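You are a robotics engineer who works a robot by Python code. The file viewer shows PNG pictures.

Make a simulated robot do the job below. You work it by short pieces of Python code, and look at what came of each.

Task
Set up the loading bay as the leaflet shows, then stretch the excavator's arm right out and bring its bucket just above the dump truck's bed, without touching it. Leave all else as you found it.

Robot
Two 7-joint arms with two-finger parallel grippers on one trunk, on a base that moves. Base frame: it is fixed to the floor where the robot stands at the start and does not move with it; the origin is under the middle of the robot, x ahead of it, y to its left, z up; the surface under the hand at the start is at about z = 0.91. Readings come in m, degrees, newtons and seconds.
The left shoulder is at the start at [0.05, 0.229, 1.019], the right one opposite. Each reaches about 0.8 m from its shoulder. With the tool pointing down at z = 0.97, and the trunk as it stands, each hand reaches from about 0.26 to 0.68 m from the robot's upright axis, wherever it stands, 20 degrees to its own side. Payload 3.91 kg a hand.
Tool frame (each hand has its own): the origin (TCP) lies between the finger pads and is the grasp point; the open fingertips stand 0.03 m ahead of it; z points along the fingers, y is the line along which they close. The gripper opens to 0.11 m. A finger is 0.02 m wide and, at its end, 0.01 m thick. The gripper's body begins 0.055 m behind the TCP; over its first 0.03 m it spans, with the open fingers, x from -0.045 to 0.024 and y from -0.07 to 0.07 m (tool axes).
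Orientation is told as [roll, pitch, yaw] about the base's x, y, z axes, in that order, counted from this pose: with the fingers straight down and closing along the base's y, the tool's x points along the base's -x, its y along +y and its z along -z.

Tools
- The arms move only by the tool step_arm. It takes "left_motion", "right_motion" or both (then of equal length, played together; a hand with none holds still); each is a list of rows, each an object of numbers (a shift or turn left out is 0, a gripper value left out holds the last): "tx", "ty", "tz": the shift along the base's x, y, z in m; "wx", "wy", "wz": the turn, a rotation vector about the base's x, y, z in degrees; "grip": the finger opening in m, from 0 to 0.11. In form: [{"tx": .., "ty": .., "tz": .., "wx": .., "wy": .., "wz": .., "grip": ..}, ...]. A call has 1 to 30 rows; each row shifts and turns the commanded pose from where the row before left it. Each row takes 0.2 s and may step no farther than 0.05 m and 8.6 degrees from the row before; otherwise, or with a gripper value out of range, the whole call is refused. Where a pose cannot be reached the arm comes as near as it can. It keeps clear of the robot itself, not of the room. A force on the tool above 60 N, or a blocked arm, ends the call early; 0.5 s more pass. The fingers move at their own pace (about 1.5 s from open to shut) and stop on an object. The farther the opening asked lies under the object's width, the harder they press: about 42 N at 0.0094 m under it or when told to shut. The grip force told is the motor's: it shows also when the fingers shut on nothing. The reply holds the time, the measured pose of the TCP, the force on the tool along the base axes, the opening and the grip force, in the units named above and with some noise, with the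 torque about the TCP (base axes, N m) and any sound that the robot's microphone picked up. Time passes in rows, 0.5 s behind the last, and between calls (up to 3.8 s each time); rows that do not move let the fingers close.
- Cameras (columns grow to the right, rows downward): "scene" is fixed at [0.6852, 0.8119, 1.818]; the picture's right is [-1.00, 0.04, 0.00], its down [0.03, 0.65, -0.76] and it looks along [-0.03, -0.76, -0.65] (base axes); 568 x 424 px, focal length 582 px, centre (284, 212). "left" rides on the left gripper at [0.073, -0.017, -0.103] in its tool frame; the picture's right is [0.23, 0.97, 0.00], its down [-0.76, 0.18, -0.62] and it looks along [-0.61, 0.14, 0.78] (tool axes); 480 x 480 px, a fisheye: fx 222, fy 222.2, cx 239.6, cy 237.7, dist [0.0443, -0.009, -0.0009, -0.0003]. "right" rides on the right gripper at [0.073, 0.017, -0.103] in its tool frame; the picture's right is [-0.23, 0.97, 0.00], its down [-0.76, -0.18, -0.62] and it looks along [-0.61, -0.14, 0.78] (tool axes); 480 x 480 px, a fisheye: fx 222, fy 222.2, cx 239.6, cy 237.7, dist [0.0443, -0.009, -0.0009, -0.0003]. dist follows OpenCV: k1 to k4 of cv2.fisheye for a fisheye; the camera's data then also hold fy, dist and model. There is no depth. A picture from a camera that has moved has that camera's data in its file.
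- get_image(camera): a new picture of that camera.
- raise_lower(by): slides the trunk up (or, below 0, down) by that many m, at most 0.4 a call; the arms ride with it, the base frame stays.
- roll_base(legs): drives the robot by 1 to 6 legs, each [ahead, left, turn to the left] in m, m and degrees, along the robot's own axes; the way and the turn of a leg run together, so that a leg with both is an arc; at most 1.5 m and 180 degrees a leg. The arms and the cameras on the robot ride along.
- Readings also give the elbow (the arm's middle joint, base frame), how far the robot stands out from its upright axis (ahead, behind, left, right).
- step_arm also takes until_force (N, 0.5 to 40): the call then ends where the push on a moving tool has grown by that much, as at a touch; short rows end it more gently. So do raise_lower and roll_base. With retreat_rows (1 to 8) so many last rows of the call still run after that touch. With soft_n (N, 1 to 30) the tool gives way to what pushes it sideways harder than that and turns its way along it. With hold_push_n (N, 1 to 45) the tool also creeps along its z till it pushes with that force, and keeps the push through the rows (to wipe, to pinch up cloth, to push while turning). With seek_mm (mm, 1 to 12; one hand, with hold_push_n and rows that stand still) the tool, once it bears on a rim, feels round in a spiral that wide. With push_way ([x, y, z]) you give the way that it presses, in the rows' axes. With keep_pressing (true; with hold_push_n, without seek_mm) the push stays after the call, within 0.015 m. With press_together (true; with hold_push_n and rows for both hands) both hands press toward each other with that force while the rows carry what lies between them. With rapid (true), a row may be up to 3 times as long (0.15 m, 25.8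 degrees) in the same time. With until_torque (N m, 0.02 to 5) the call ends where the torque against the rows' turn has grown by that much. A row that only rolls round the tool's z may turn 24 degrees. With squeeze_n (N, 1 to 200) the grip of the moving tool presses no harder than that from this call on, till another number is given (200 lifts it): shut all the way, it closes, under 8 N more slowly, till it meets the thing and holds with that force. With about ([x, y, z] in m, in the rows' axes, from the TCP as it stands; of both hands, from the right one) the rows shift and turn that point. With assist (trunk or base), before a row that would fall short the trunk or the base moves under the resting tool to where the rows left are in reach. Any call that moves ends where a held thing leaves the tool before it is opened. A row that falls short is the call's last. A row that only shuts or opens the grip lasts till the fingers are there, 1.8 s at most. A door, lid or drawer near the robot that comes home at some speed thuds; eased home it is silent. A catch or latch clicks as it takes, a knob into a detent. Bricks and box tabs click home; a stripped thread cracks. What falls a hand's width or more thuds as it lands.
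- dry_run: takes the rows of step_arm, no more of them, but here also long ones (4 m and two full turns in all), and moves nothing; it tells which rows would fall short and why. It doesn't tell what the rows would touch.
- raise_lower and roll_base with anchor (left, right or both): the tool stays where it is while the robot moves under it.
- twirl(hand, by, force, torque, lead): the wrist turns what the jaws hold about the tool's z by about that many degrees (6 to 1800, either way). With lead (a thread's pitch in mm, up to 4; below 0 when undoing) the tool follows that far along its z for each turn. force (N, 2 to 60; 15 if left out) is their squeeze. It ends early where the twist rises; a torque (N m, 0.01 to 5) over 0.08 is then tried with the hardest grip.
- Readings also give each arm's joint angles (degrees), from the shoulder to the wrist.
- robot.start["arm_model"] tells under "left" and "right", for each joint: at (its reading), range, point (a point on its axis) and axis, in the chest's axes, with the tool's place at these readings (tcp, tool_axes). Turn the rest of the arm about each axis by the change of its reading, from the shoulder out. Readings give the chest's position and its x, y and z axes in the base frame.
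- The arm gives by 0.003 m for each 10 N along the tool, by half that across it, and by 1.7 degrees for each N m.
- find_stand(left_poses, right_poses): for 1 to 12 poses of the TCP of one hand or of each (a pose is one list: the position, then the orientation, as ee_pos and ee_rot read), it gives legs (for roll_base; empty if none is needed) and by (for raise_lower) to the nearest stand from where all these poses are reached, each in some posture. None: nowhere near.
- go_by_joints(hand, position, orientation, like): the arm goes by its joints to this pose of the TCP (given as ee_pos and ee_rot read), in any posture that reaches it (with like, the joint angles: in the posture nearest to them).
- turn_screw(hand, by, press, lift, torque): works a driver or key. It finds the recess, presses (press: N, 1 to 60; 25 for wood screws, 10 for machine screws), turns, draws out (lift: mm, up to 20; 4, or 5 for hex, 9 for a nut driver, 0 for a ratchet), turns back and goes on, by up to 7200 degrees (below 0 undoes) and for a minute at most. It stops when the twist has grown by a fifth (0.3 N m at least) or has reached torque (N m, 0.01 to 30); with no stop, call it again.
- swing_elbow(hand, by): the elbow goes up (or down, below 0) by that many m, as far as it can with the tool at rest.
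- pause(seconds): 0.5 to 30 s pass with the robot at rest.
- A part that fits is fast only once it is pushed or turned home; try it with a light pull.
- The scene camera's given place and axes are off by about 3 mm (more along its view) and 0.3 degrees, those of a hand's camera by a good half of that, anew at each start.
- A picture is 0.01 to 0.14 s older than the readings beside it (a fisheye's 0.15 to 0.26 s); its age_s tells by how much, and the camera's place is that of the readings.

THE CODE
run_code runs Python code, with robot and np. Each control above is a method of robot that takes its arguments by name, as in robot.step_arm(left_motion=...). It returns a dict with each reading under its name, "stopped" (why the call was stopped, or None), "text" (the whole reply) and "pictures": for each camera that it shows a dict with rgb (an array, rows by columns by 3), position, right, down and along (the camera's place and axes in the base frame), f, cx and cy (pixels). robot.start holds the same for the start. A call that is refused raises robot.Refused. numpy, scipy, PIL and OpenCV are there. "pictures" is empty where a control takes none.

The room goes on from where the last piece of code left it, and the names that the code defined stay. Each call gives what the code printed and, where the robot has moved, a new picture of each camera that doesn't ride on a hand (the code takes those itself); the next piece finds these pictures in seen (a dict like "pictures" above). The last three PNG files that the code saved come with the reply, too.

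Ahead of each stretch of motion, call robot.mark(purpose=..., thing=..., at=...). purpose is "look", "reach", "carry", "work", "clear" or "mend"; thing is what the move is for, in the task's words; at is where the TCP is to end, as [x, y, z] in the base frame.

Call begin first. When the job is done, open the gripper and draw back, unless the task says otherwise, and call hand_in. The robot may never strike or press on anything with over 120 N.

Request:
begin()

```text
The code runs in /workdir/runs/start0.
clock: 0.0
left_ee_pos: [0.386, 0.2125, 1.0919]
left_ee_rot: [0.1, 0.0, 0.1]
left_force: [0.1, -0.1, -0.2]
left_moment: [-0.02, 0.01, -0.01]
left_finger_gap: 0.1102
left_grip_force: 0.0
left_joint angles: [122.5, 46.1, -82.8, 99.0, 119.5, -115.2, 61.2]
left_elbow: [0.2418, 0.4383, 1.1445]
right_ee_pos: [0.4041, -0.1029, 1.1548]
right_ee_rot: [0.0, -0.1, -0.1]
right_force: [-0.1, 0.6, -0.7]
right_moment: [-0.05, 0.01, 0.01]
right_finger_gap: 0.1099
right_grip_force: 0.0
right_joint angles: [129.6, 23.9, -85.4, 78.9, -55.6, 115.2, -115.5]
right_elbow: [0.2718, -0.3367, 1.2094]
trunk travel left (down, up): [-0.239, 0.264]
robot x, y, heading: [0.0001, -0.0005, -0.1]
stands out: [0.449, 0.295, 0.504, 0.401]
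chest position: [-0.0003, -0.0003, 1.0194]
chest axes: [[1.0, 0.0, 0.0], [0.0, 1.0, 0.0], [0.0, 0.0, 1.0]]
at 0 s; pictures: scene
```

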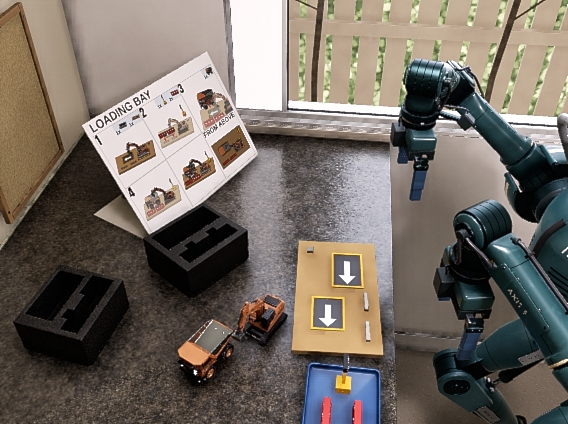

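```python
from PIL import Image
import cv2
print(robot.start.keys())
def save(p,name,scale=1):
    im=Image.fromarray(p['rgb'])
    if scale!=1: im=im.resize((int(im.width*scale),int(im.height*scale)),Image.LANCZOS)
    im.save(name)
P={}
for c in ['scene','left','right']:
    r=robot.get_image(camera=c)
    P[c]=r['pictures'][c]
    print({k:v for k,v in P[c].items() if k!='rgb'})
    save(P[c],c+'.png',2.5 if c=='scene' else 2)
print(robot.start['arm_model'])
```

```text
dict_keys(['stopped', 'text', 'clock', 'left_ee_pos', 'left_ee_rot', 'left_force', 'left_moment', 'left_finger_gap', 'left_grip_force', 'left_joint angles', 'left_elbow', 'right_ee_pos', 'right_ee_rot', 'right_force', 'right_moment', 'right_finger_gap', 'right_grip_force', 'right_joint angles', 'right_elbow', 'trunk travel left (down, up)', 'robot x, y, heading', 'stands out', 'chest position', 'chest axes', 'pictures', 'arm_model'])
{'position': array([0.6852, 0.8119, 1.818 ]), 'right': array([-0.9991,  0.0425,  0.    ]), 'down': array([ 0.0275,  0.6465, -0.7624]), 'along': array([-0.0324, -0.7617, -0.6471]), 'f': 582.5, 'cx': 284.0, 'cy': 212.0, 'age_s': 0.087}
{'position': array([0.3137, 0.1961, 1.1945]), 'right': array([-2.282e-01,  9.736e-01, -4.000e-04]), 'down': array([0.7626, 0.1789, 0.6216]), 'along': array([ 0.6052,  0.1415, -0.7834]), 'f': 222.0, 'cx': 239.6, 'cy': 237.7, 'fy': 222.2, 'dist': array([ 0.0443, -0.009 , -0.0009, -0.0003]), 'model': 'fisheye', 'age_s': 0.201}
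{'position': array([ 0.3294, -0.0867,  1.2582]), 'right': array([0.2286, 0.9735, 0.0019]), 'down': array([ 0.7611, -0.18  ,  0.6232]), 'along': array([ 0.607, -0.141, -0.782]), 'f': 222.0, 'cx': 239.6, 'cy': 237.7, 'fy': 222.2, 'dist': array([ 0.0443, -0.009 , -0.0009, -0.0003]), 'model': 'fisheye', 'age_s': 0.18}
{'left': {'at': [122.52, 46.08, -82.78, 99.03, 119.48, -115.17, 61.21], 'range': [[-66.0, 170.0], [-23.0, 147.0], [-147.0, 147.0], [2.0, 144.0], [-164.0, 164.0], [-115.0, 115.0], [-172.0, 172.0]], 'point': [[0.05, 0.1646, 0.0], [0.05, 0.229, 0.0], [0.1044, 0.296, 0.0347], [0.242, 0.4385, 0.1254], [0.2972, 0.3745, 0.1751], [0.3862, 0.2128, 0.262], [0.3862, 0.2128, 0.207]], 'axis': [[0.0, -1.0, 0.0], [-0.5375, 0.0, 0.8432], [-0.5849, -0.7203, -0.3729], [0.6096, -0.0872, -0.7879], [-0.4366, 0.7926, -0.4256], [-0.876, -0.4824, 0.0003], [0.0001, 0.0004, 1.0]], 'slides': [False, False, False, False, False, False, False], 'tcp': [0.3862, 0.2127, 0.072], 'tool_axes': [[-1.0, -0.0009, 0.0001], [-0.0009, 1.0, -0.0004], [-0.0001, -0.0004, -1.0]]}, 'right': {'at': [129.63, 23.93, -85.44, 78.91, -55.62, 115.16, -115.52], 'range': [[-66.0, 170.0], [-23.0, 147.0], [-147.0, 147.0], [2.0, 144.0], [-164.0, 164.0], [-115.0, 115.0], [-172.0, 172.0]], 'point': [[0.05, -0.1646, 0.0], [0.05, -0.229, 0.0], [0.1155, -0.2667, 0.0542], [0.2734, -0.3365, 0.1871], [0.3238, -0.2697, 0.2382], [0.4036, -0.1032, 0.3249], [0.4036, -0.1032, 0.2699]], 'axis': [[0.0, -1.0, 0.0], [0.6378, 0.0, -0.7702], [0.7039, -0.4057, 0.583], [-0.6607, -0.0726, 0.7472], [0.3913, 0.8161, 0.4253], [-0.9018, 0.4322, 0.0003], [-0.0002, 0.0003, -1.0]], 'slides': [False, False, False, False, False, False, False], 'tcp': [0.4036, -0.1031, 0.1349], 'tool_axes': [[-1.0, 0.0016, 0.0002], [0.0016, 1.0, 0.0003], [-0.0002, 0.0003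, -1.0]]}}
at 0 s; pictures: scene.png, left.png, right.png
```

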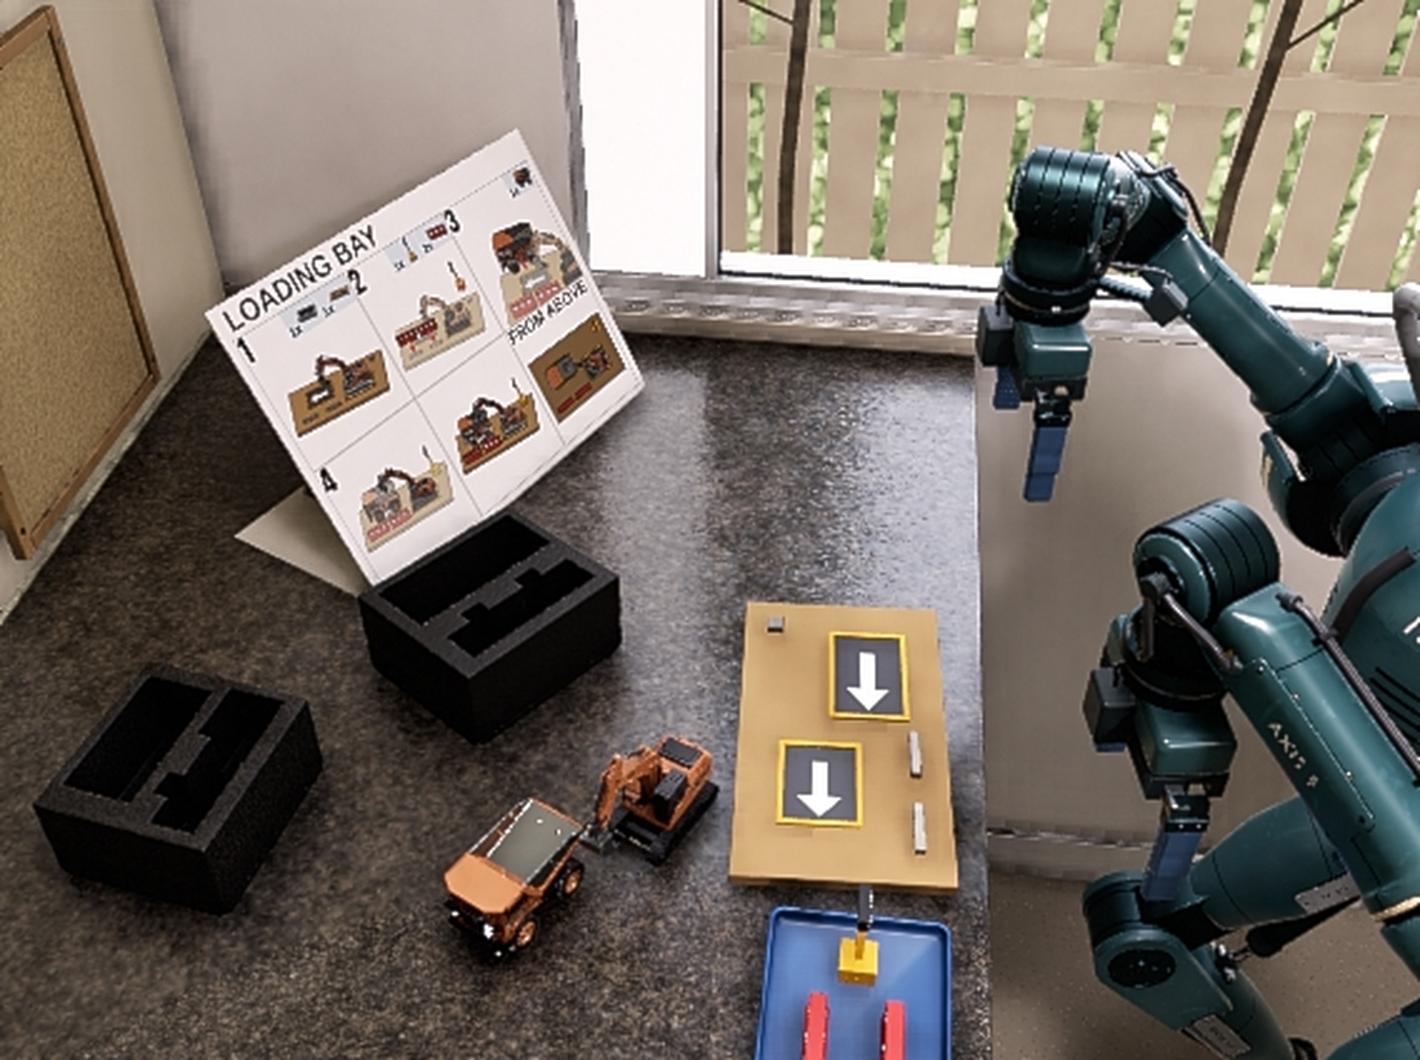

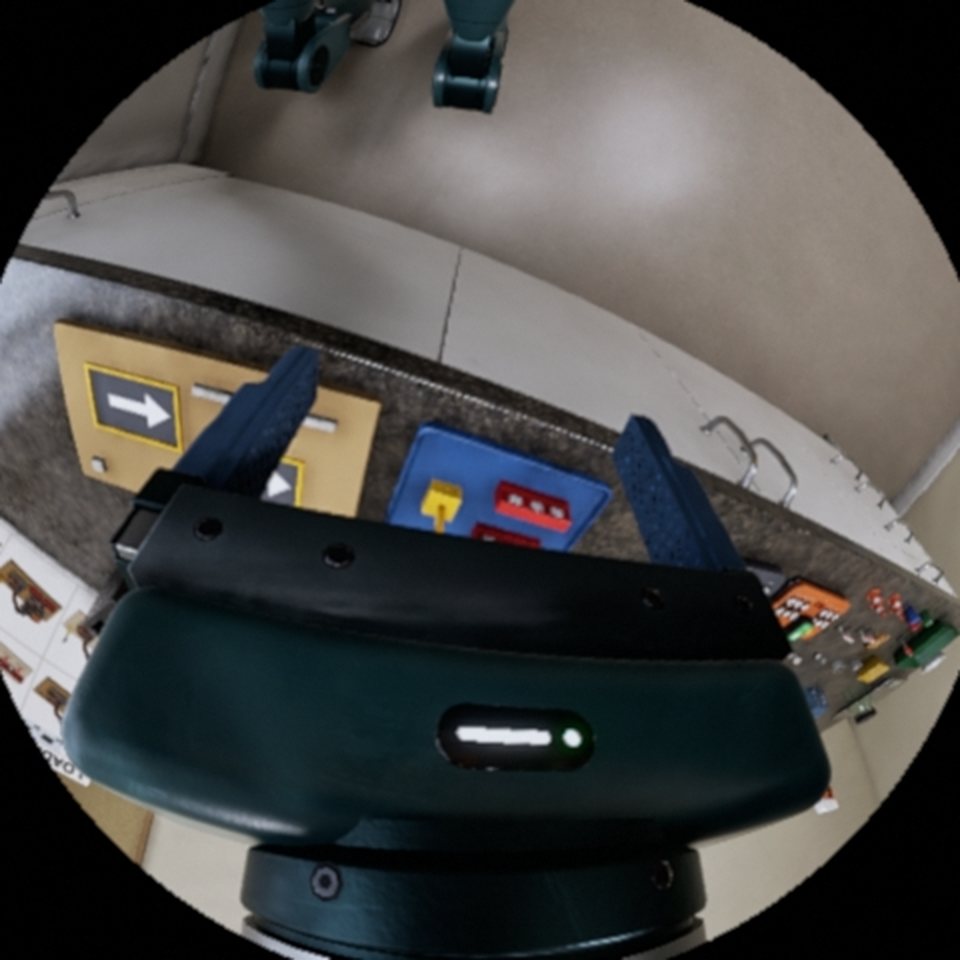

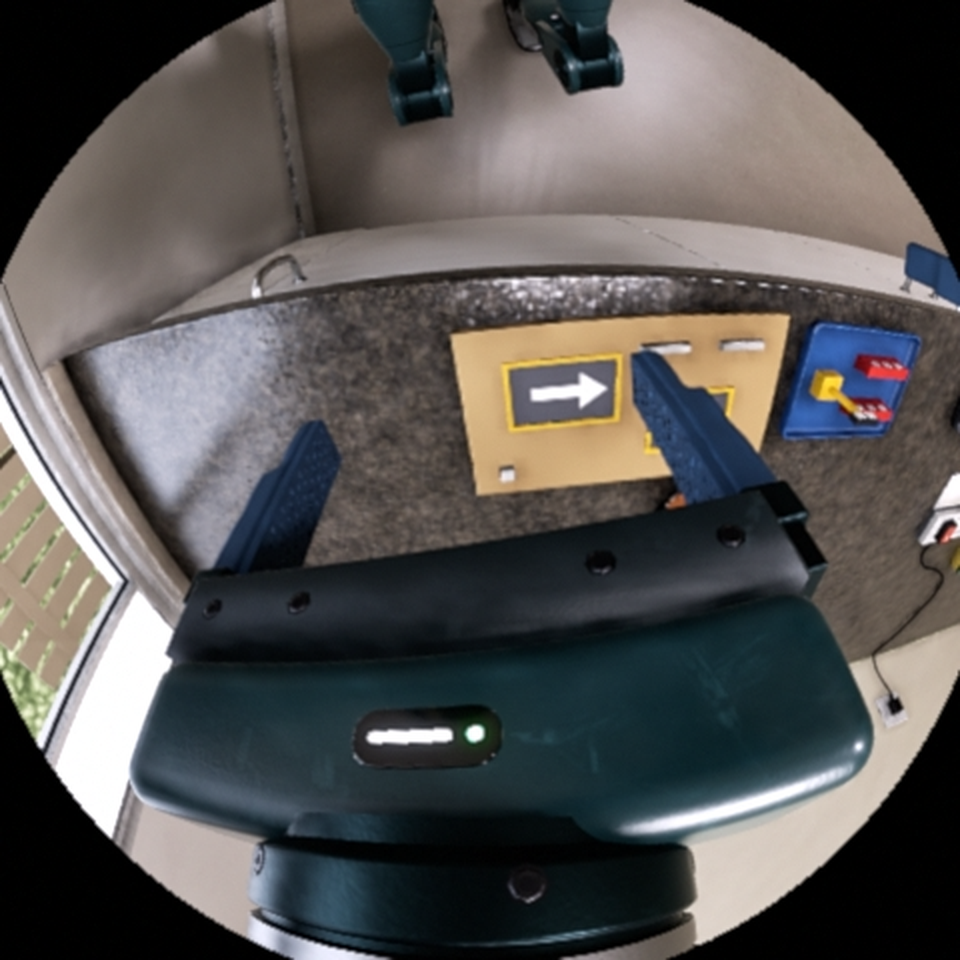

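```python
def grab(c,n=1):
    ps=[robot.get_image(camera=c)['pictures'][c] for _ in range(n)]
    p=dict(ps[-1]); p['rgbf']=np.mean([q['rgb'].astype(np.float32) for q in ps],0); p['rgb']=np.clip(p['rgbf']+.5,0,255).astype(np.uint8)
    return p
def ray(p,u,v):
    if p.get('model')=='fisheye':
        x=(u-p['cx'])/p['f']; y=(v-p['cy'])/p['fy']; td=np.hypot(x,y); t=td; k=p['dist']
        for _ in range(20):
            t=td/(1+k[0]*t**2+k[1]*t**4+k[2]*t**6+k[3]*t**8)
        s=np.sin(t)/max(td,1e-9); d=np.array([x*s,y*s,np.cos(t)])
    else:
        d=np.array([(u-p['cx'])/p['f'],(v-p['cy'])/p['f'],1.])
    w=d[0]*p['right']+d[1]*p['down']+d[2]*p['along']
    return w/np.linalg.norm(w)
def proj(p,X):
    X=np.asarray(X,float); d=X-p['position']
    x=d@p['right'];y=d@p['down'];z=d@p['along']
    if p.get('model')=='fisheye':
        r=np.hypot(x,y);t=np.arctan2(r,z);k=p['dist']
        td=t*(1+k[0]*t**2+k[1]*t**4+k[2]*t**6+k[3]*t**8); s=td/np.maximum(r,1e-9)
        return np.stack([p['cx']+p['f']*x*s,p['cy']+p['fy']*y*s],-1)
    return np.stack([p['cx']+p['f']*x/z,p['cy']+p['f']*y/z],-1)
def onz(p,u,v,z):
    d=ray(p,u,v); return p['position']+d*(z-p['position'][2])/d[2]
def tri(obs):
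    A=np.zeros((3,3));b=np.zeros(3)
    for p,u,v in obs:
        d=ray(p,u,v);M=np.eye(3)-np.outer(d,d);A+=M;b+=M@p['position']
    X=np.linalg.solve(A,b)
    return X,[np.round(proj(p,X)-[u,v],1) for p,u,v in obs]
def crop(p,box,name,scale=6,grid=10,gamma=1):
    x0,y0,x1,y1=box
    a=p.get('rgbf',p['rgb']).astype(np.float32)[y0:y1,x0:x1]
    a=cv2.resize(a,None,fx=scale,fy=scale,interpolation=cv2.INTER_CUBIC)
    a=(255*(np.clip(a,0,255)/255)**gamma).astype(np.uint8).copy()
    if grid:
        for x in range((x0//grid+1)*grid,x1,grid):
            X=int((x-x0+.5)*scale); cv2.line(a,(X,0),(X,8),(0,255,0),1); cv2.putText(a,str(x),(X-12,20),0,.38,(0,255,0),1)
            for y in range((y0//grid+1)*grid,y1,grid):
                cv2.circle(a,(X,int((y-y0+.5)*scale)),1,(0,255,0),-1)
        for y in range((y0//grid+1)*grid,y1,grid):
            Y=int((y-y0+.5)*scale); cv2.line(a,(0,Y),(8,Y),(0,255,0),1); cv2.putText(a,str(y),(10,Y+4),0,.38,(0,255,0),1)
    Image.fromarray(a).save(name); return a
S0=grab('scene',16)
src=np.float32([[82,125.5],[207,51],[257.8,154],[149.5,234.5]])
W,H=1400,990
M=cv2.getPerspectiveTransform(src,np.float32([[0,0],[W,0],[W,H],[0,H]]))
o=cv2.warpPerspective(S0['rgbf'],M,(W,H),flags=cv2.INTER_LANCZOS4)
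Image.fromarray(np.clip(o,0,255).astype(np.uint8)).save('leaf.png')
crop(S0,(165,280,305,395),'veh.png',9,10,.75)
crop(S0,(280,230,400,424),'board.png',6,10,.9)
print(robot.get_image(camera='scene')['text'])
```

```text
taken
at 0 s; pictures: leaf.png, veh.png, board.png
```

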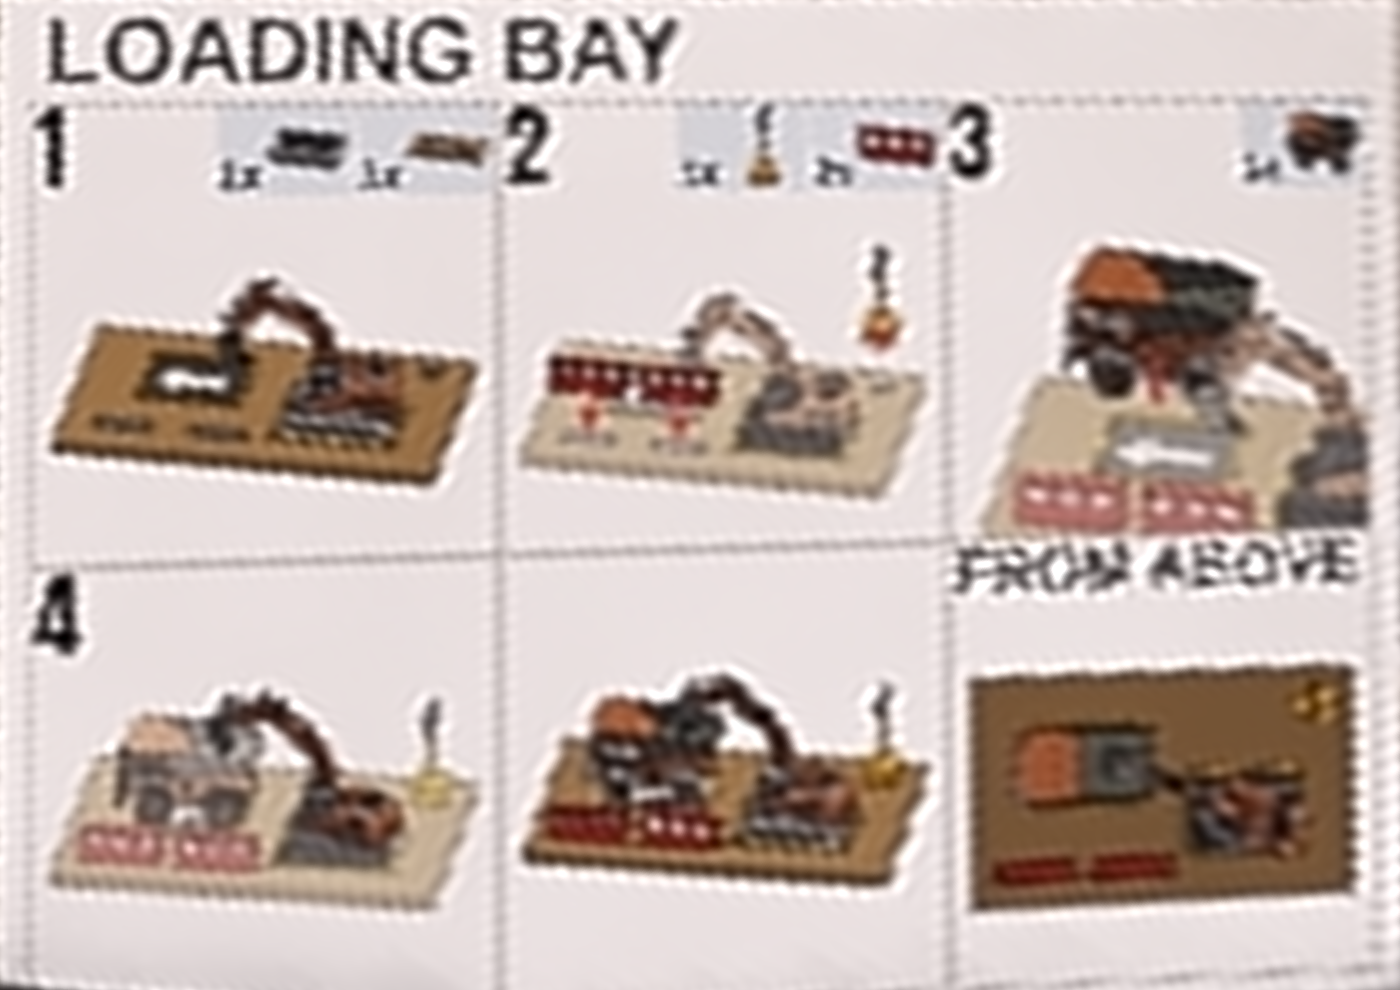

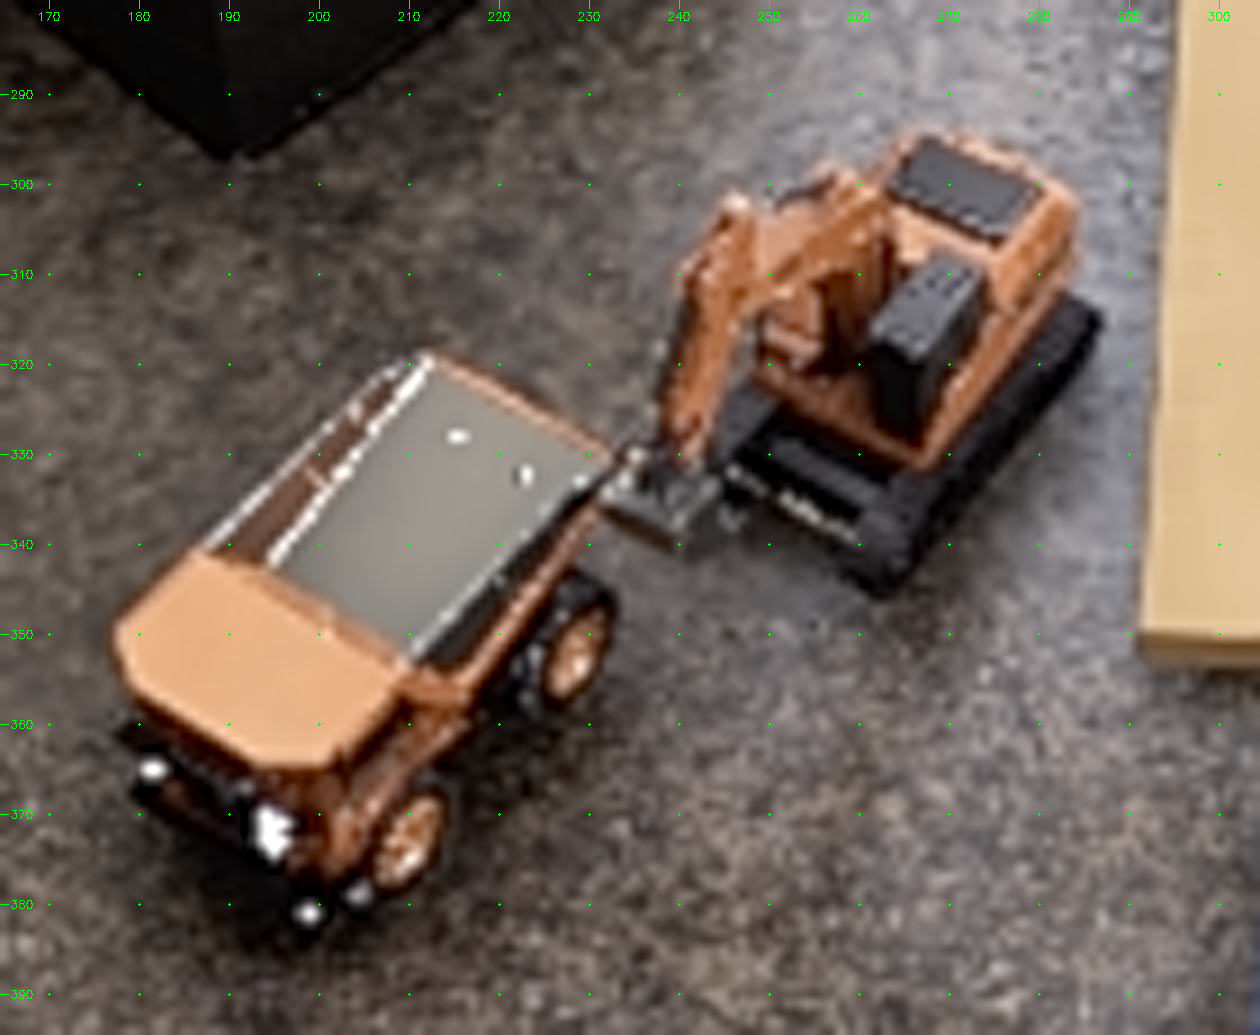

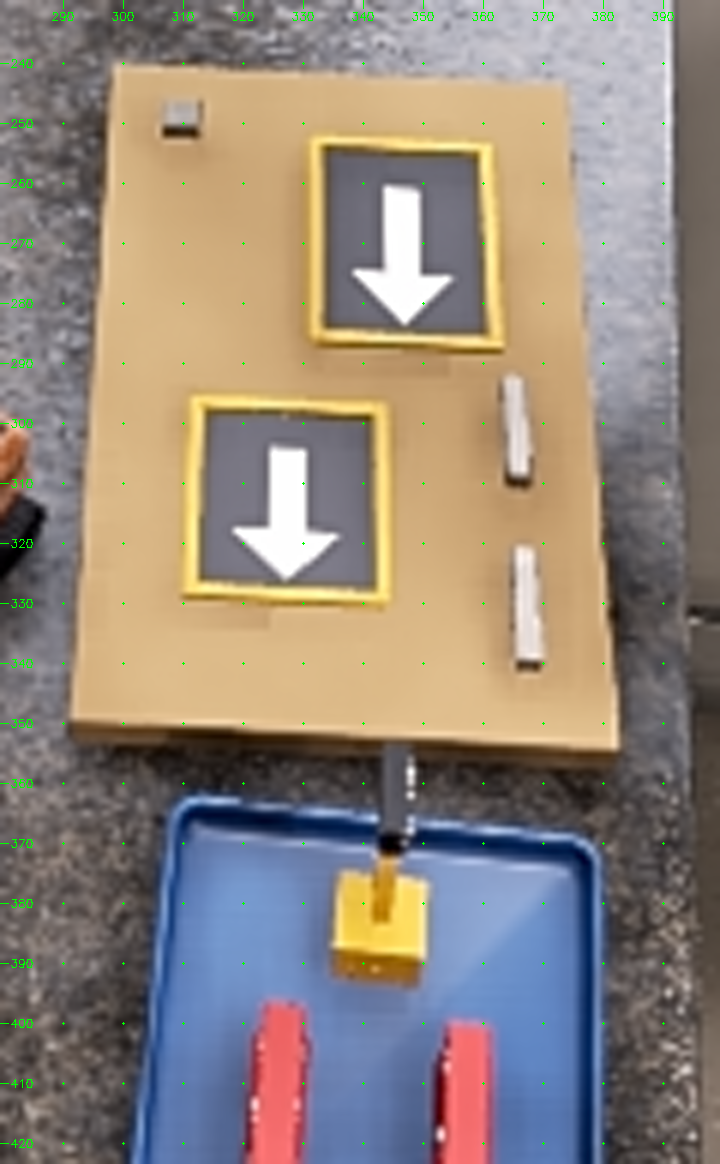

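```python
np.set_printoptions(precision=4,suppress=True,linewidth=150)
L0=grab('left',8);R0=grab('right',8)
crop(R0,(215,140,470,270),'r0.png',5,10)
crop(L0,(15,150,320,290),'l0.png',4.5,10)
def ortho(p,z,xr,yr,res=0.0005,name=None,grid=0.02,gamma=.85):
    # picture: up = +x, left = +y
    xs=np.arange(xr[1],xr[0],-res); ys=np.arange(yr[1],yr[0],-res)
    X=np.stack(list(np.meshgrid(xs,ys,indexing='ij'))+[np.full((len(xs),len(ys)),z)],-1)
    uv=proj(p,X).astype(np.float32)
    a=cv2.remap(p.get('rgbf',p['rgb']).astype(np.float32),uv[...,0],uv[...,1],cv2.INTER_CUBIC)
    a=(255*(np.clip(a,0,255)/255)**gamma).astype(np.uint8).copy()
    if grid:
        for x in np.arange(np.ceil(xr[0]/grid)*grid,xr[1],grid):
            r=int(round((xr[1]-x)/res)); cv2.putText(a,'%.3f'%x,(2,r+4),0,.38,(0,255,0),1)
            for y in np.arange(np.ceil(yr[0]/grid)*grid,yr[1],grid):
                c=int(round((yr[1]-y)/res)); cv2.circle(a,(c,r),1,(0,255,0),-1)
        for y in np.arange(np.ceil(yr[0]/grid)*grid,yr[1],grid):
            c=int(round((yr[1]-y)/res)); cv2.putText(a,'%.2f'%y,(c-16,12),0,.38,(0,255,0),1)
    if name: Image.fromarray(a).save(name)
    return a
ortho(S0,0.91,(0.38,1.25),(-0.6,0.35),0.0008,'o.png',0.05);
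```

```text
at 0 s; pictures: r0.png, l0.png, o.png
```

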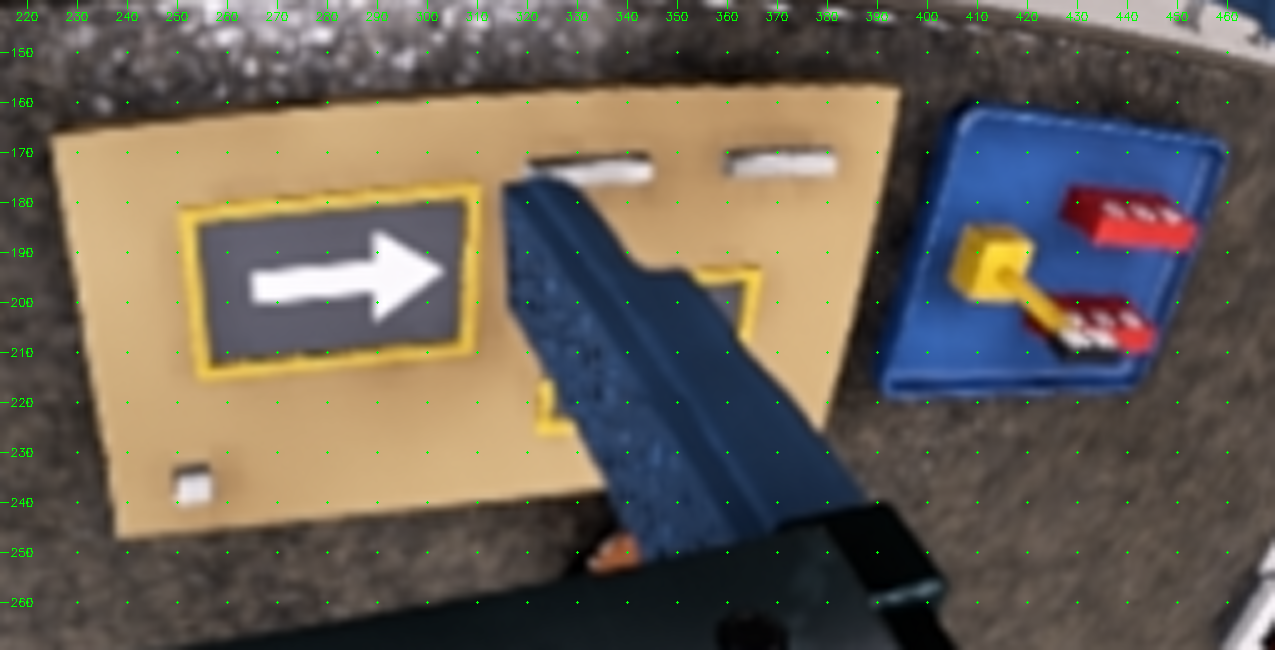

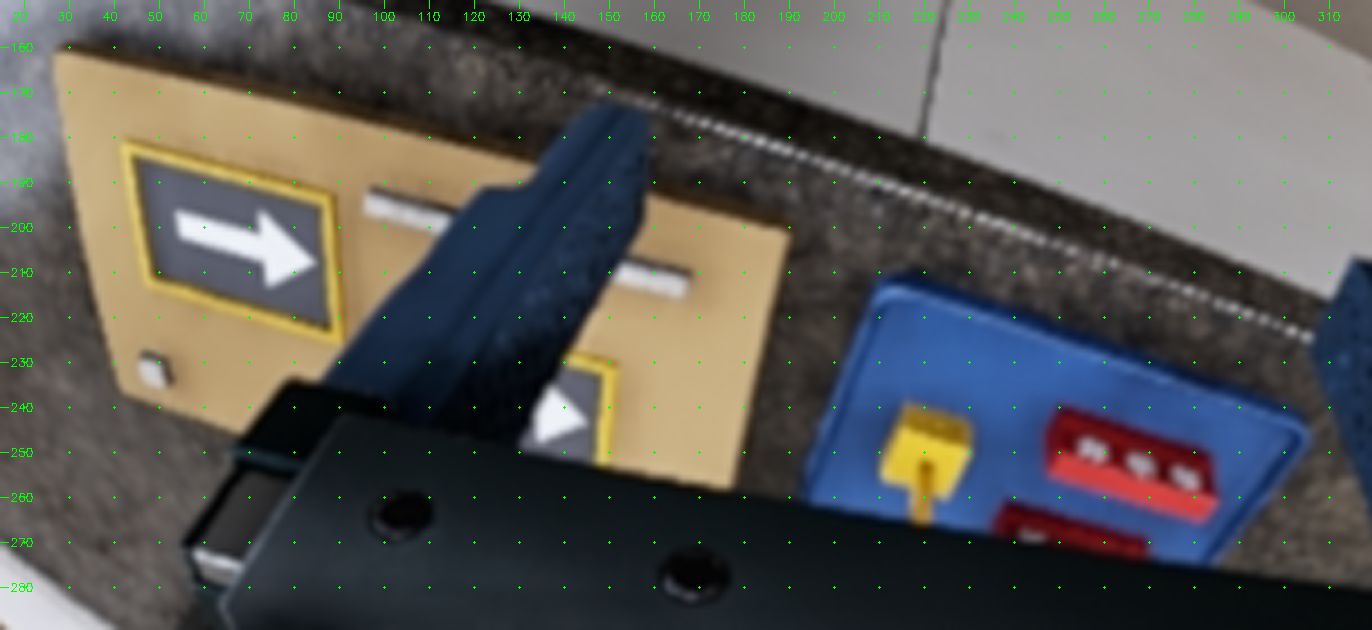

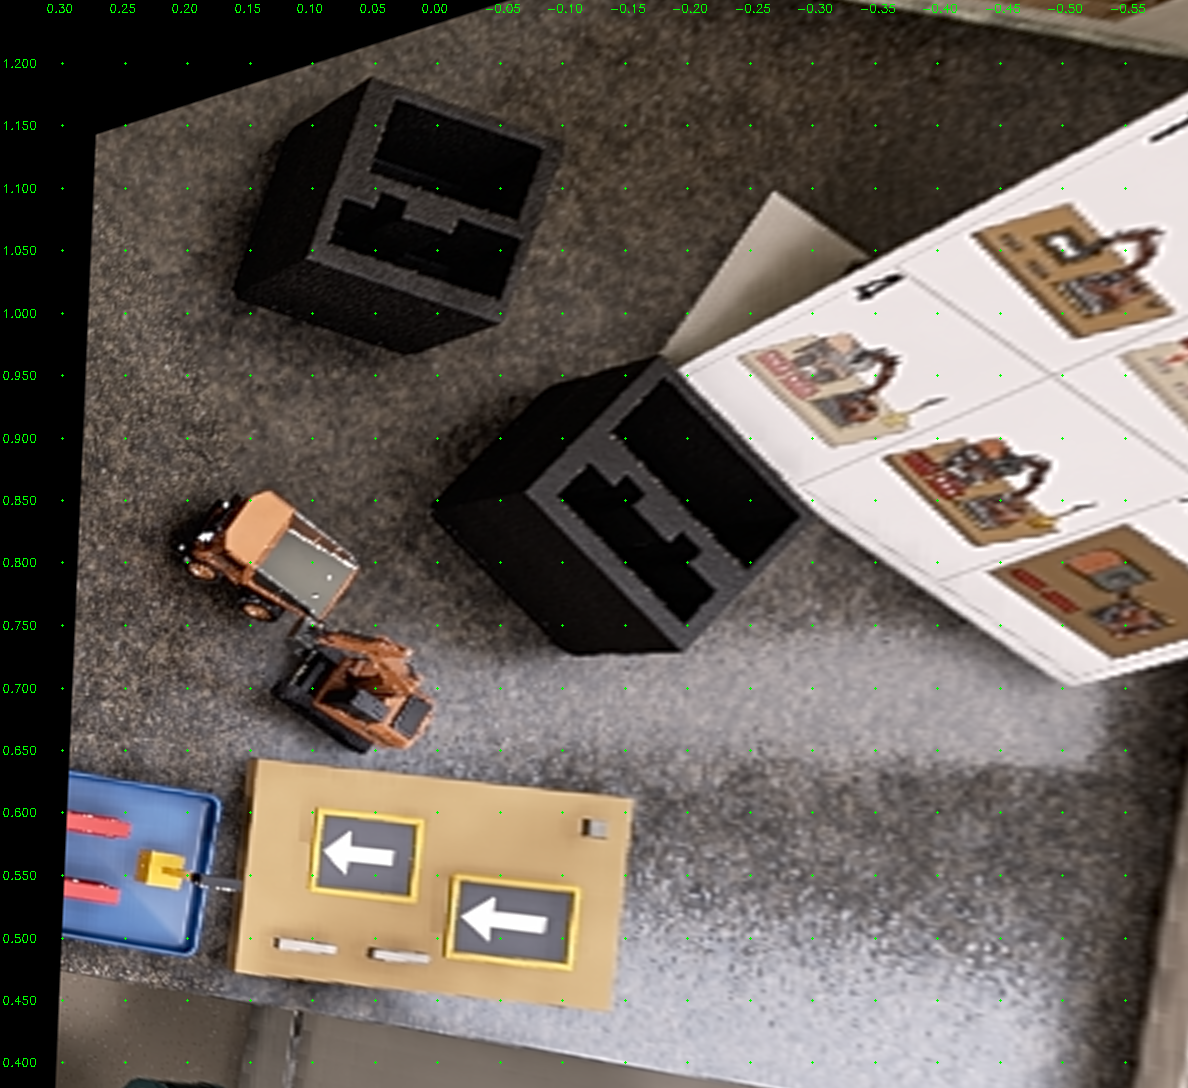

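```python
pts={'NR':[(S0,374,243.5),(R0,225,166.3),(L0,26.5,161)],
'NL':[(S0,382.7,354.3),(R0,394.5,157),(L0,190.3,201.5)],
'FR':[(S0,298.3,240.2),(R0,237.8,247),(L0,41.5,236.5)],
'bayE NR':[(S0,361.7,253),(R0,250.3,181),(L0,41.5,181)],
'bayE NL':[(S0,363.5,288),(R0,311,176.3),(L0,89.3,192.8)],
'bayE FR':[(S0,331,252),(R0,254,216),(L0,47,213)],
'bayE FL':[(S0,330.8,286.3),(R0,309.7,210.2),(L0,91,226)],
'arrowE':[(S0,347,284),(R0,303.5,193.7),(L0,85.3,207.5)],
'stud':[(S0,309.7,248.5),(R0,253.3,237.3),(L0,48.3,232.3)],
'rib2 Lend':[(S0,367.6,339.5),(R0,382,172.3),(L0,167.5,214)],
'mastbase top':[(S0,343,381.7),(R0,415,194.7),(L0,220.3,253)],
'bar1 top R end':[(S0,357.8,400),(R0,434.3,186),(L0,247.8,252.5)],
'bar1 top L end':[(R0,453,187.3),(L0,284,262.7)],
}
for k,v in pts.items(): print(k,*tri(v))
```

```text
NR [ 0.4452 -0.1348  0.919 ] [array([-1.3, -1.8]), array([ 1.4, -0.6]), array([ 1. , -1.8])]
NL [0.4771 0.1637 0.9173] [array([-1.7, -1.4]), array([ 0.4, -0.8]), array([ 1.4, -1.1])]
FR [ 0.6139 -0.1539  0.9188] [array([-1. , -2.1]), array([ 1.3, -0.8]), array([ 0.6, -1.2])]
bayE NR [ 0.4781 -0.1009  0.923 ] [array([-1.2, -1.7]), array([ 1.3, -0.6]), array([ 0.8, -1.7])]
bayE NL [ 0.4894 -0.0002  0.9209] [array([-1.6, -1.8]), array([ 1. , -1.3]), array([ 1.1, -1.1])]
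bayE FR [ 0.545 -0.108  0.923] [array([-1.2, -2. ]), array([ 1.2, -1.2]), array([ 0.8, -1.1])]
bayE FL [ 0.5555 -0.0073  0.9219] [array([-1.1, -2. ]), array([ 0.6, -1. ]), array([ 1.3, -0.8])]
arrowE [ 0.5212 -0.0153  0.9183] [array([-1.4, -1.8]), array([ 0.9, -1.3]), array([ 1.1, -0.9])]
stud [ 0.5907 -0.1186  0.9255] [array([-0.9, -2. ]), array([ 1., -1.]), array([ 0.9, -0.9])]
rib2 Lend [0.501  0.1335 0.9243] [array([-1.5, -1.7]), array([ 0.3, -0.7]), array([ 1.8, -1. ])]
mastbase top [0.5591 0.2233 0.9247] [array([-1.9, -1.8]), array([ 0.3, -1.2]), array([ 1.4, -0.5])]
bar1 top R end [0.5397 0.2655 0.9335] [array([-2.1, -2.1]), array([ 0. , -1.1]), array([ 2. , -0.6])]
bar1 top L end [0.5504 0.3277 0.9348] [array([-0.2, -0.4]), array([0. , 0.5])]
at 0 s; pictures: none, as the robot has not moved
```

```python
crop(L0,(100,0,300,130),'l0.png',5,10,.7)
crop(R0,(150,0,350,130),'r0.png',5,10,.7)
crop(S0,(380,200,568,424),'s0.png',5,10,.7)
r=robot.find_stand(left_poses=[[0.79,0.16,0.96,0,0,57],[0.79,0.16,1.05,0,0,57],[0.566,0.06,0.96,0,0,84],[0.545,0.3,0.95,0,0,84],[0.59,-0.118,0.95,0,0,-6]])
print(r)
r=robot.find_stand(left_poses=[[0.79,0.16,0.96,0,0,-123],[0.79,0.16,1.05,0,0,-123],[0.566,0.06,0.96,0,0,-96],[0.545,0.3,0.95,0,0,-96],[0.59,-0.118,0.95,0,0,-6]])
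print(r)
```

```text
{'stopped': None, 'text': 'legs: [[0.075, 0.075, 0.0], [0.0, 0.0, -60.0]]\nby: 0.1', 'legs': [[0.075, 0.075, 0.0], [0.0, 0.0, -60.0]], 'by': 0.1, 'pictures': {}}
{'stopped': None, 'text': 'legs: [[0.075, 0.075, 0.0], [0.0, 0.0, -60.0]]\nby: 0.1', 'legs': [[0.075, 0.075, 0.0], [0.0, 0.0, -60.0]], 'by': 0.1, 'pictures': {}}
at 0 s; pictures: scene, l0.png, r0.png, s0.png
```

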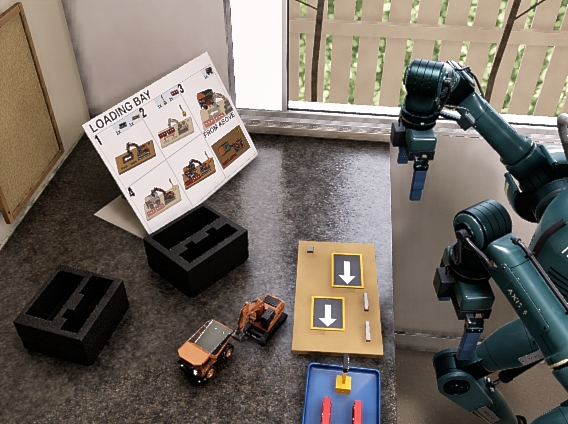

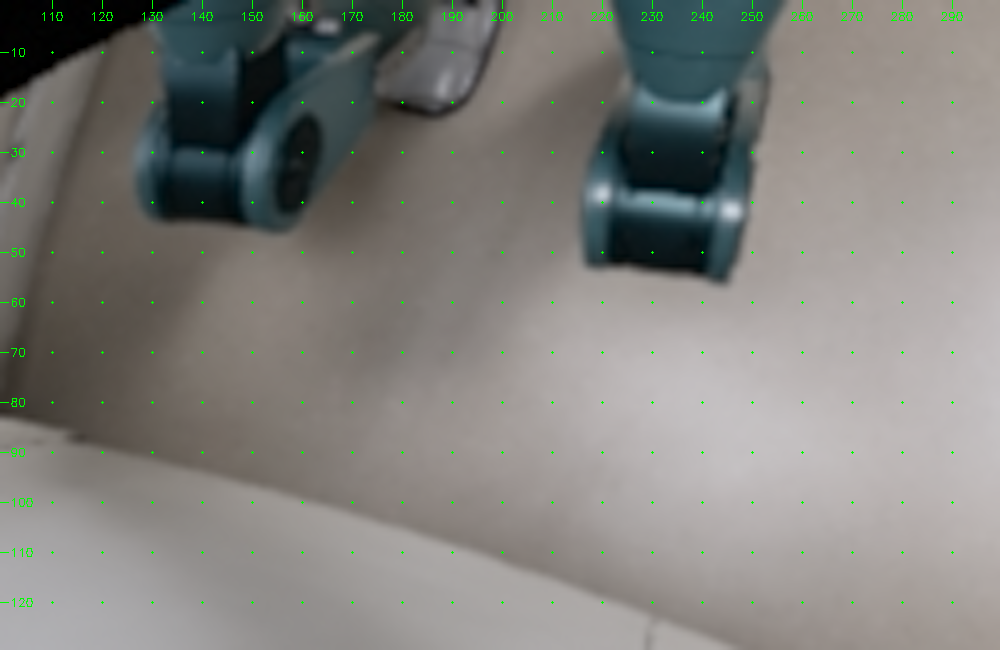

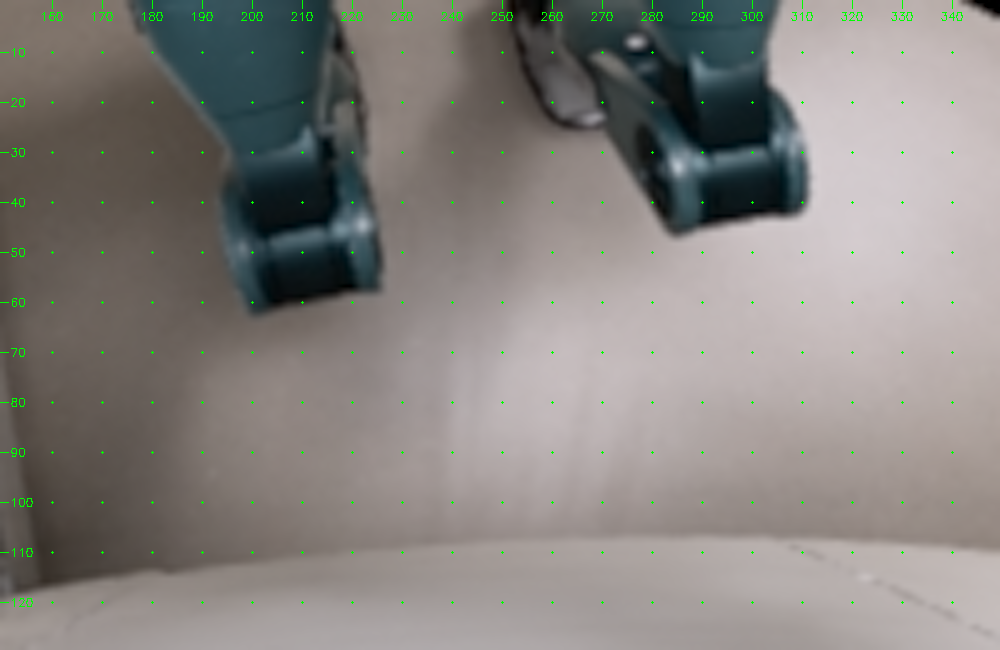

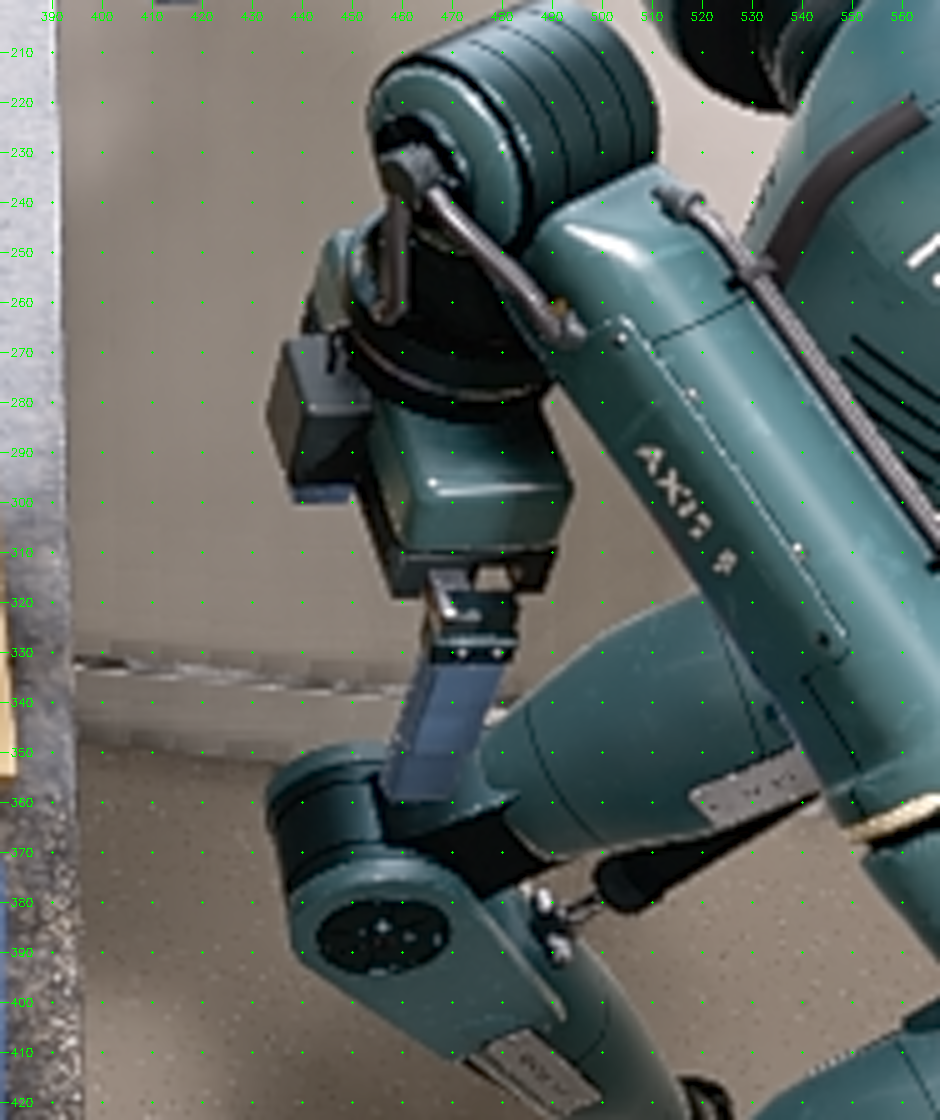

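```python
print('Rknee front',tri([(L0,142,44),(R0,212.5,59)]))
print('Lknee front',tri([(L0,231,53.5),(R0,297,43.5)]))
print('Rknee disc',tri([(L0,159,33),(S0,456,387)]))
for u,v in [(120,88),(180,104),(230,123)]: print('floor line',onz(L0,u,v,0))
for u,v in [(391,200),(393,300),(396,420)]: print('edge',onz(S0,u,v,0.91))
from scipy.spatial.transform import Rotation as Rot
from scipy.optimize import least_squares
AM=robot.start['arm_model']
R00=np.diag([-1.,1,-1])
def rpy2R(rpy): return Rot.from_euler('xyz',rpy,degrees=True).as_matrix()@R00
def R2rpy(R): return Rot.from_matrix(R@R00).as_euler('xyz',degrees=True)
def fk(h,q,chest=np.array([0,0,1.0194]),Rc=np.eye(3)):
    m=AM[h];R=np.eye(3);t=np.zeros(3);pts=[]
    for i in range(7):
        a=np.array(m['axis'][i]);a=a/np.linalg.norm(a);p=np.array(m['point'][i])
        pts.append(chest+Rc@(R@p+t))
        Ri=cv2.Rodrigues(a*np.radians(q[i]-m['at'][i]))[0]
        t=R@(p-Ri@p)+t;R=R@Ri
    return chest+Rc@(R@np.array(m['tcp'])+t),Rc@R@np.array(m['tool_axes']).T,np.array(pts)
def ik(h,pos,R,q0,chest,Rc=np.eye(3),w=0.00002):
    rg=np.array(AM[h]['range'])
    q0=np.clip(q0,rg[:,0]+.01,rg[:,1]-.01)
    def f(q):
        p,Rq,_=fk(h,q,chest,Rc)
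        return np.r_[p-pos,0.2*Rot.from_matrix(Rq@R.T).as_rotvec(),w*(q-q0)]
    s=least_squares(f,q0,bounds=(rg[:,0],rg[:,1]),max_nfev=60)
    return s.x,np.linalg.norm(s.fun[:3]),np.degrees(np.linalg.norm(s.fun[3:6])/.2)
for chest in [(0.15,0,1.12),(0.18,0,1.2),(0.2,0,1.2),(0.22,0,1.2),(0.22,0,1.26)]:
    print(chest)
    for nm,p,rpy in [('exc',(0.69,0.075,0.945),(0,0,57)),('bayE',(0.517,-0.054,0.955),(0,0,84)),('truck',(0.79,0.16,0.96),(0,0,57)),('bayT',(0.566,0.06,0.97),(0,0,84)),('bar',(0.545,0.3,0.95),(0,0,84)),('mast',(0.59,-0.118,0.95),(0,0,-6))]:
        q,e,a=ik('left',np.array(p),rpy2R(rpy),np.array(AM['left']['at']),np.array(chest))
        print('  ',nm,q.round(0),round(e,4),round(a,1),fk('left',q,np.array(chest))[2][3].round(2))
```

```text
Rknee front (array([ 0.2133, -0.1521,  0.4093]), [array([ 0. , -0.2]), array([0.1, 0.2])])
Lknee front (array([0.2123, 0.1443, 0.4026]), [array([ 0., -0.]), array([0., 0.])])
Rknee disc (array([ 0.1606, -0.1124,  0.3648]), [array([ 1.3, -1.2]), array([-2. , -1.1])])
floor line [ 0.4032 -0.429   0.    ]
floor line [ 0.4599 -0.082   0.    ]
floor line [0.5126 0.1914 0.    ]
edge [ 0.3739 -0.2914  0.91  ]
edge [0.4289 0.0304 0.91  ]
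edge [0.4732 0.2957 0.91  ]
(0.15, 0, 1.12)
   exc [ 97.  18. -99.  73.  99. -86. 111.] 0.0 0.0 [0.5  0.31 1.16]
   bayE [ 113.    4. -108.   99.  111.  -71.  172.] 0.0 0.0 [0.49 0.23 1.24]
   truck [  96.   10. -100.   34.  101.  -90.   81.] 0.0 0.0 [0.51 0.26 1.15]
   bayT [104.  26. -99. 105. 101. -84. 161.] 0.0 0.0 [0.48 0.35 1.19]
   bar [ 102.   68. -100.  117.   94.  -89.  132.] 0.0 0.0 [0.33 0.51 1.14]
   mast [ 98.  -7. -97.  70. 100. -86.  71.] 0.0 0.0 [0.5  0.17 1.16]
(0.18, 0, 1.2)
   exc [  89.   21. -101.   81.   91.  -79.  117.] 0.0 0.0 [0.53 0.32 1.19]
   bayE [ 123.  -10. -129.  104.  122.  -44.  172.] 0.0 0.0 [0.49 0.16 1.35]
   truck [  90.   18. -101.   52.   97.  -81.   90.] 0.0 0.0 [0.53 0.31 1.19]
   bayT [ 90.  27. -97. 111.  87. -83. 168.] 0.0 0.0 [0.51 0.35 1.2 ]
   bar [  92.   72. -104.  123.   84.  -79.  135.] 0.0 0.0 [0.35 0.52 1.2 ]
   mast [  90.   -7. -101.   77.   92.  -79.   77.] 0.0 0.0 [0.54 0.17 1.19]
(0.2, 0, 1.2)
   exc [  89.   23. -100.   87.   90.  -79.  121.] 0.0 0.0 [0.54 0.33 1.19]
   bayE [ 128.  -13. -131.  108.  127.  -39.  172.] 0.0 0.0 [0.49 0.14 1.37]
   truck [  90.   22. -101.   61.   96.  -81.   95.] 0.0 0.0 [0.54 0.33 1.2 ]
   bayT [  93.   27. -101.  115.   88.  -80.  172.] 0.0 0.0 [0.53 0.35 1.21]
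   bar [  92.   75. -105.  127.   83.  -79.  137.] 0.0 0.0 [0.35 0.52 1.2 ]
   mast [  90.   -6. -101.   81.   91.  -79.   81.] 0.0 0.0 [0.56 0.18 1.19]
(0.22, 0, 1.2)
   exc [  89.   25. -100.   92.   88.  -80.  125.] 0.0 0.0 [0.56 0.34 1.19]
   bayE [ 132.  -17. -132.  111.  132.  -34.  172.] 0.0 0.0 [0.5  0.12 1.39]
   truck [  91.   26. -101.   68.   94.  -80.   99.] 0.0 0.0 [0.56 0.35 1.2 ]
   bayT [ 120.   16. -129.  119.  105.  -52.  172.] 0.0 0.0 [0.54 0.3  1.34]
   bar [  92.   77. -106.  131.   81.  -79.  138.] 0.0 0.0 [0.36 0.53 1.2 ]
   mast [  90.   -6. -101.   85.   91.  -79.   85.] 0.0 0.0 [0.58 0.18 1.19]
(0.22, 0, 1.26)
   exc [  81.   23. -101.   89.   82.  -75.  124.] 0.0 0.0 [0.56 0.33 1.21]
   bayE [ 125.  -23. -139.  107.  130.  -27.  172.] 0.0023 1.3 [0.51 0.1  1.41]
   truck [  85.   24. -102.   65.   92.  -75.   98.] 0.0 0.0 [0.56 0.34 1.23]
   bayT [ 71.  28. -90. 116.  71. -90. 172.] 0.0 0.0 [0.54 0.36 1.17]
   bar [  83.   74. -108.  127.   73.  -71.  140.] 0.0 0.0 [0.37 0.52 1.24]
   mast [  83.   -7. -104.   82.   84.  -76.   84.] 0.0 0.0 [0.57 0.17 1.22]
at 0 s; pictures: none, as the robot has not moved
```

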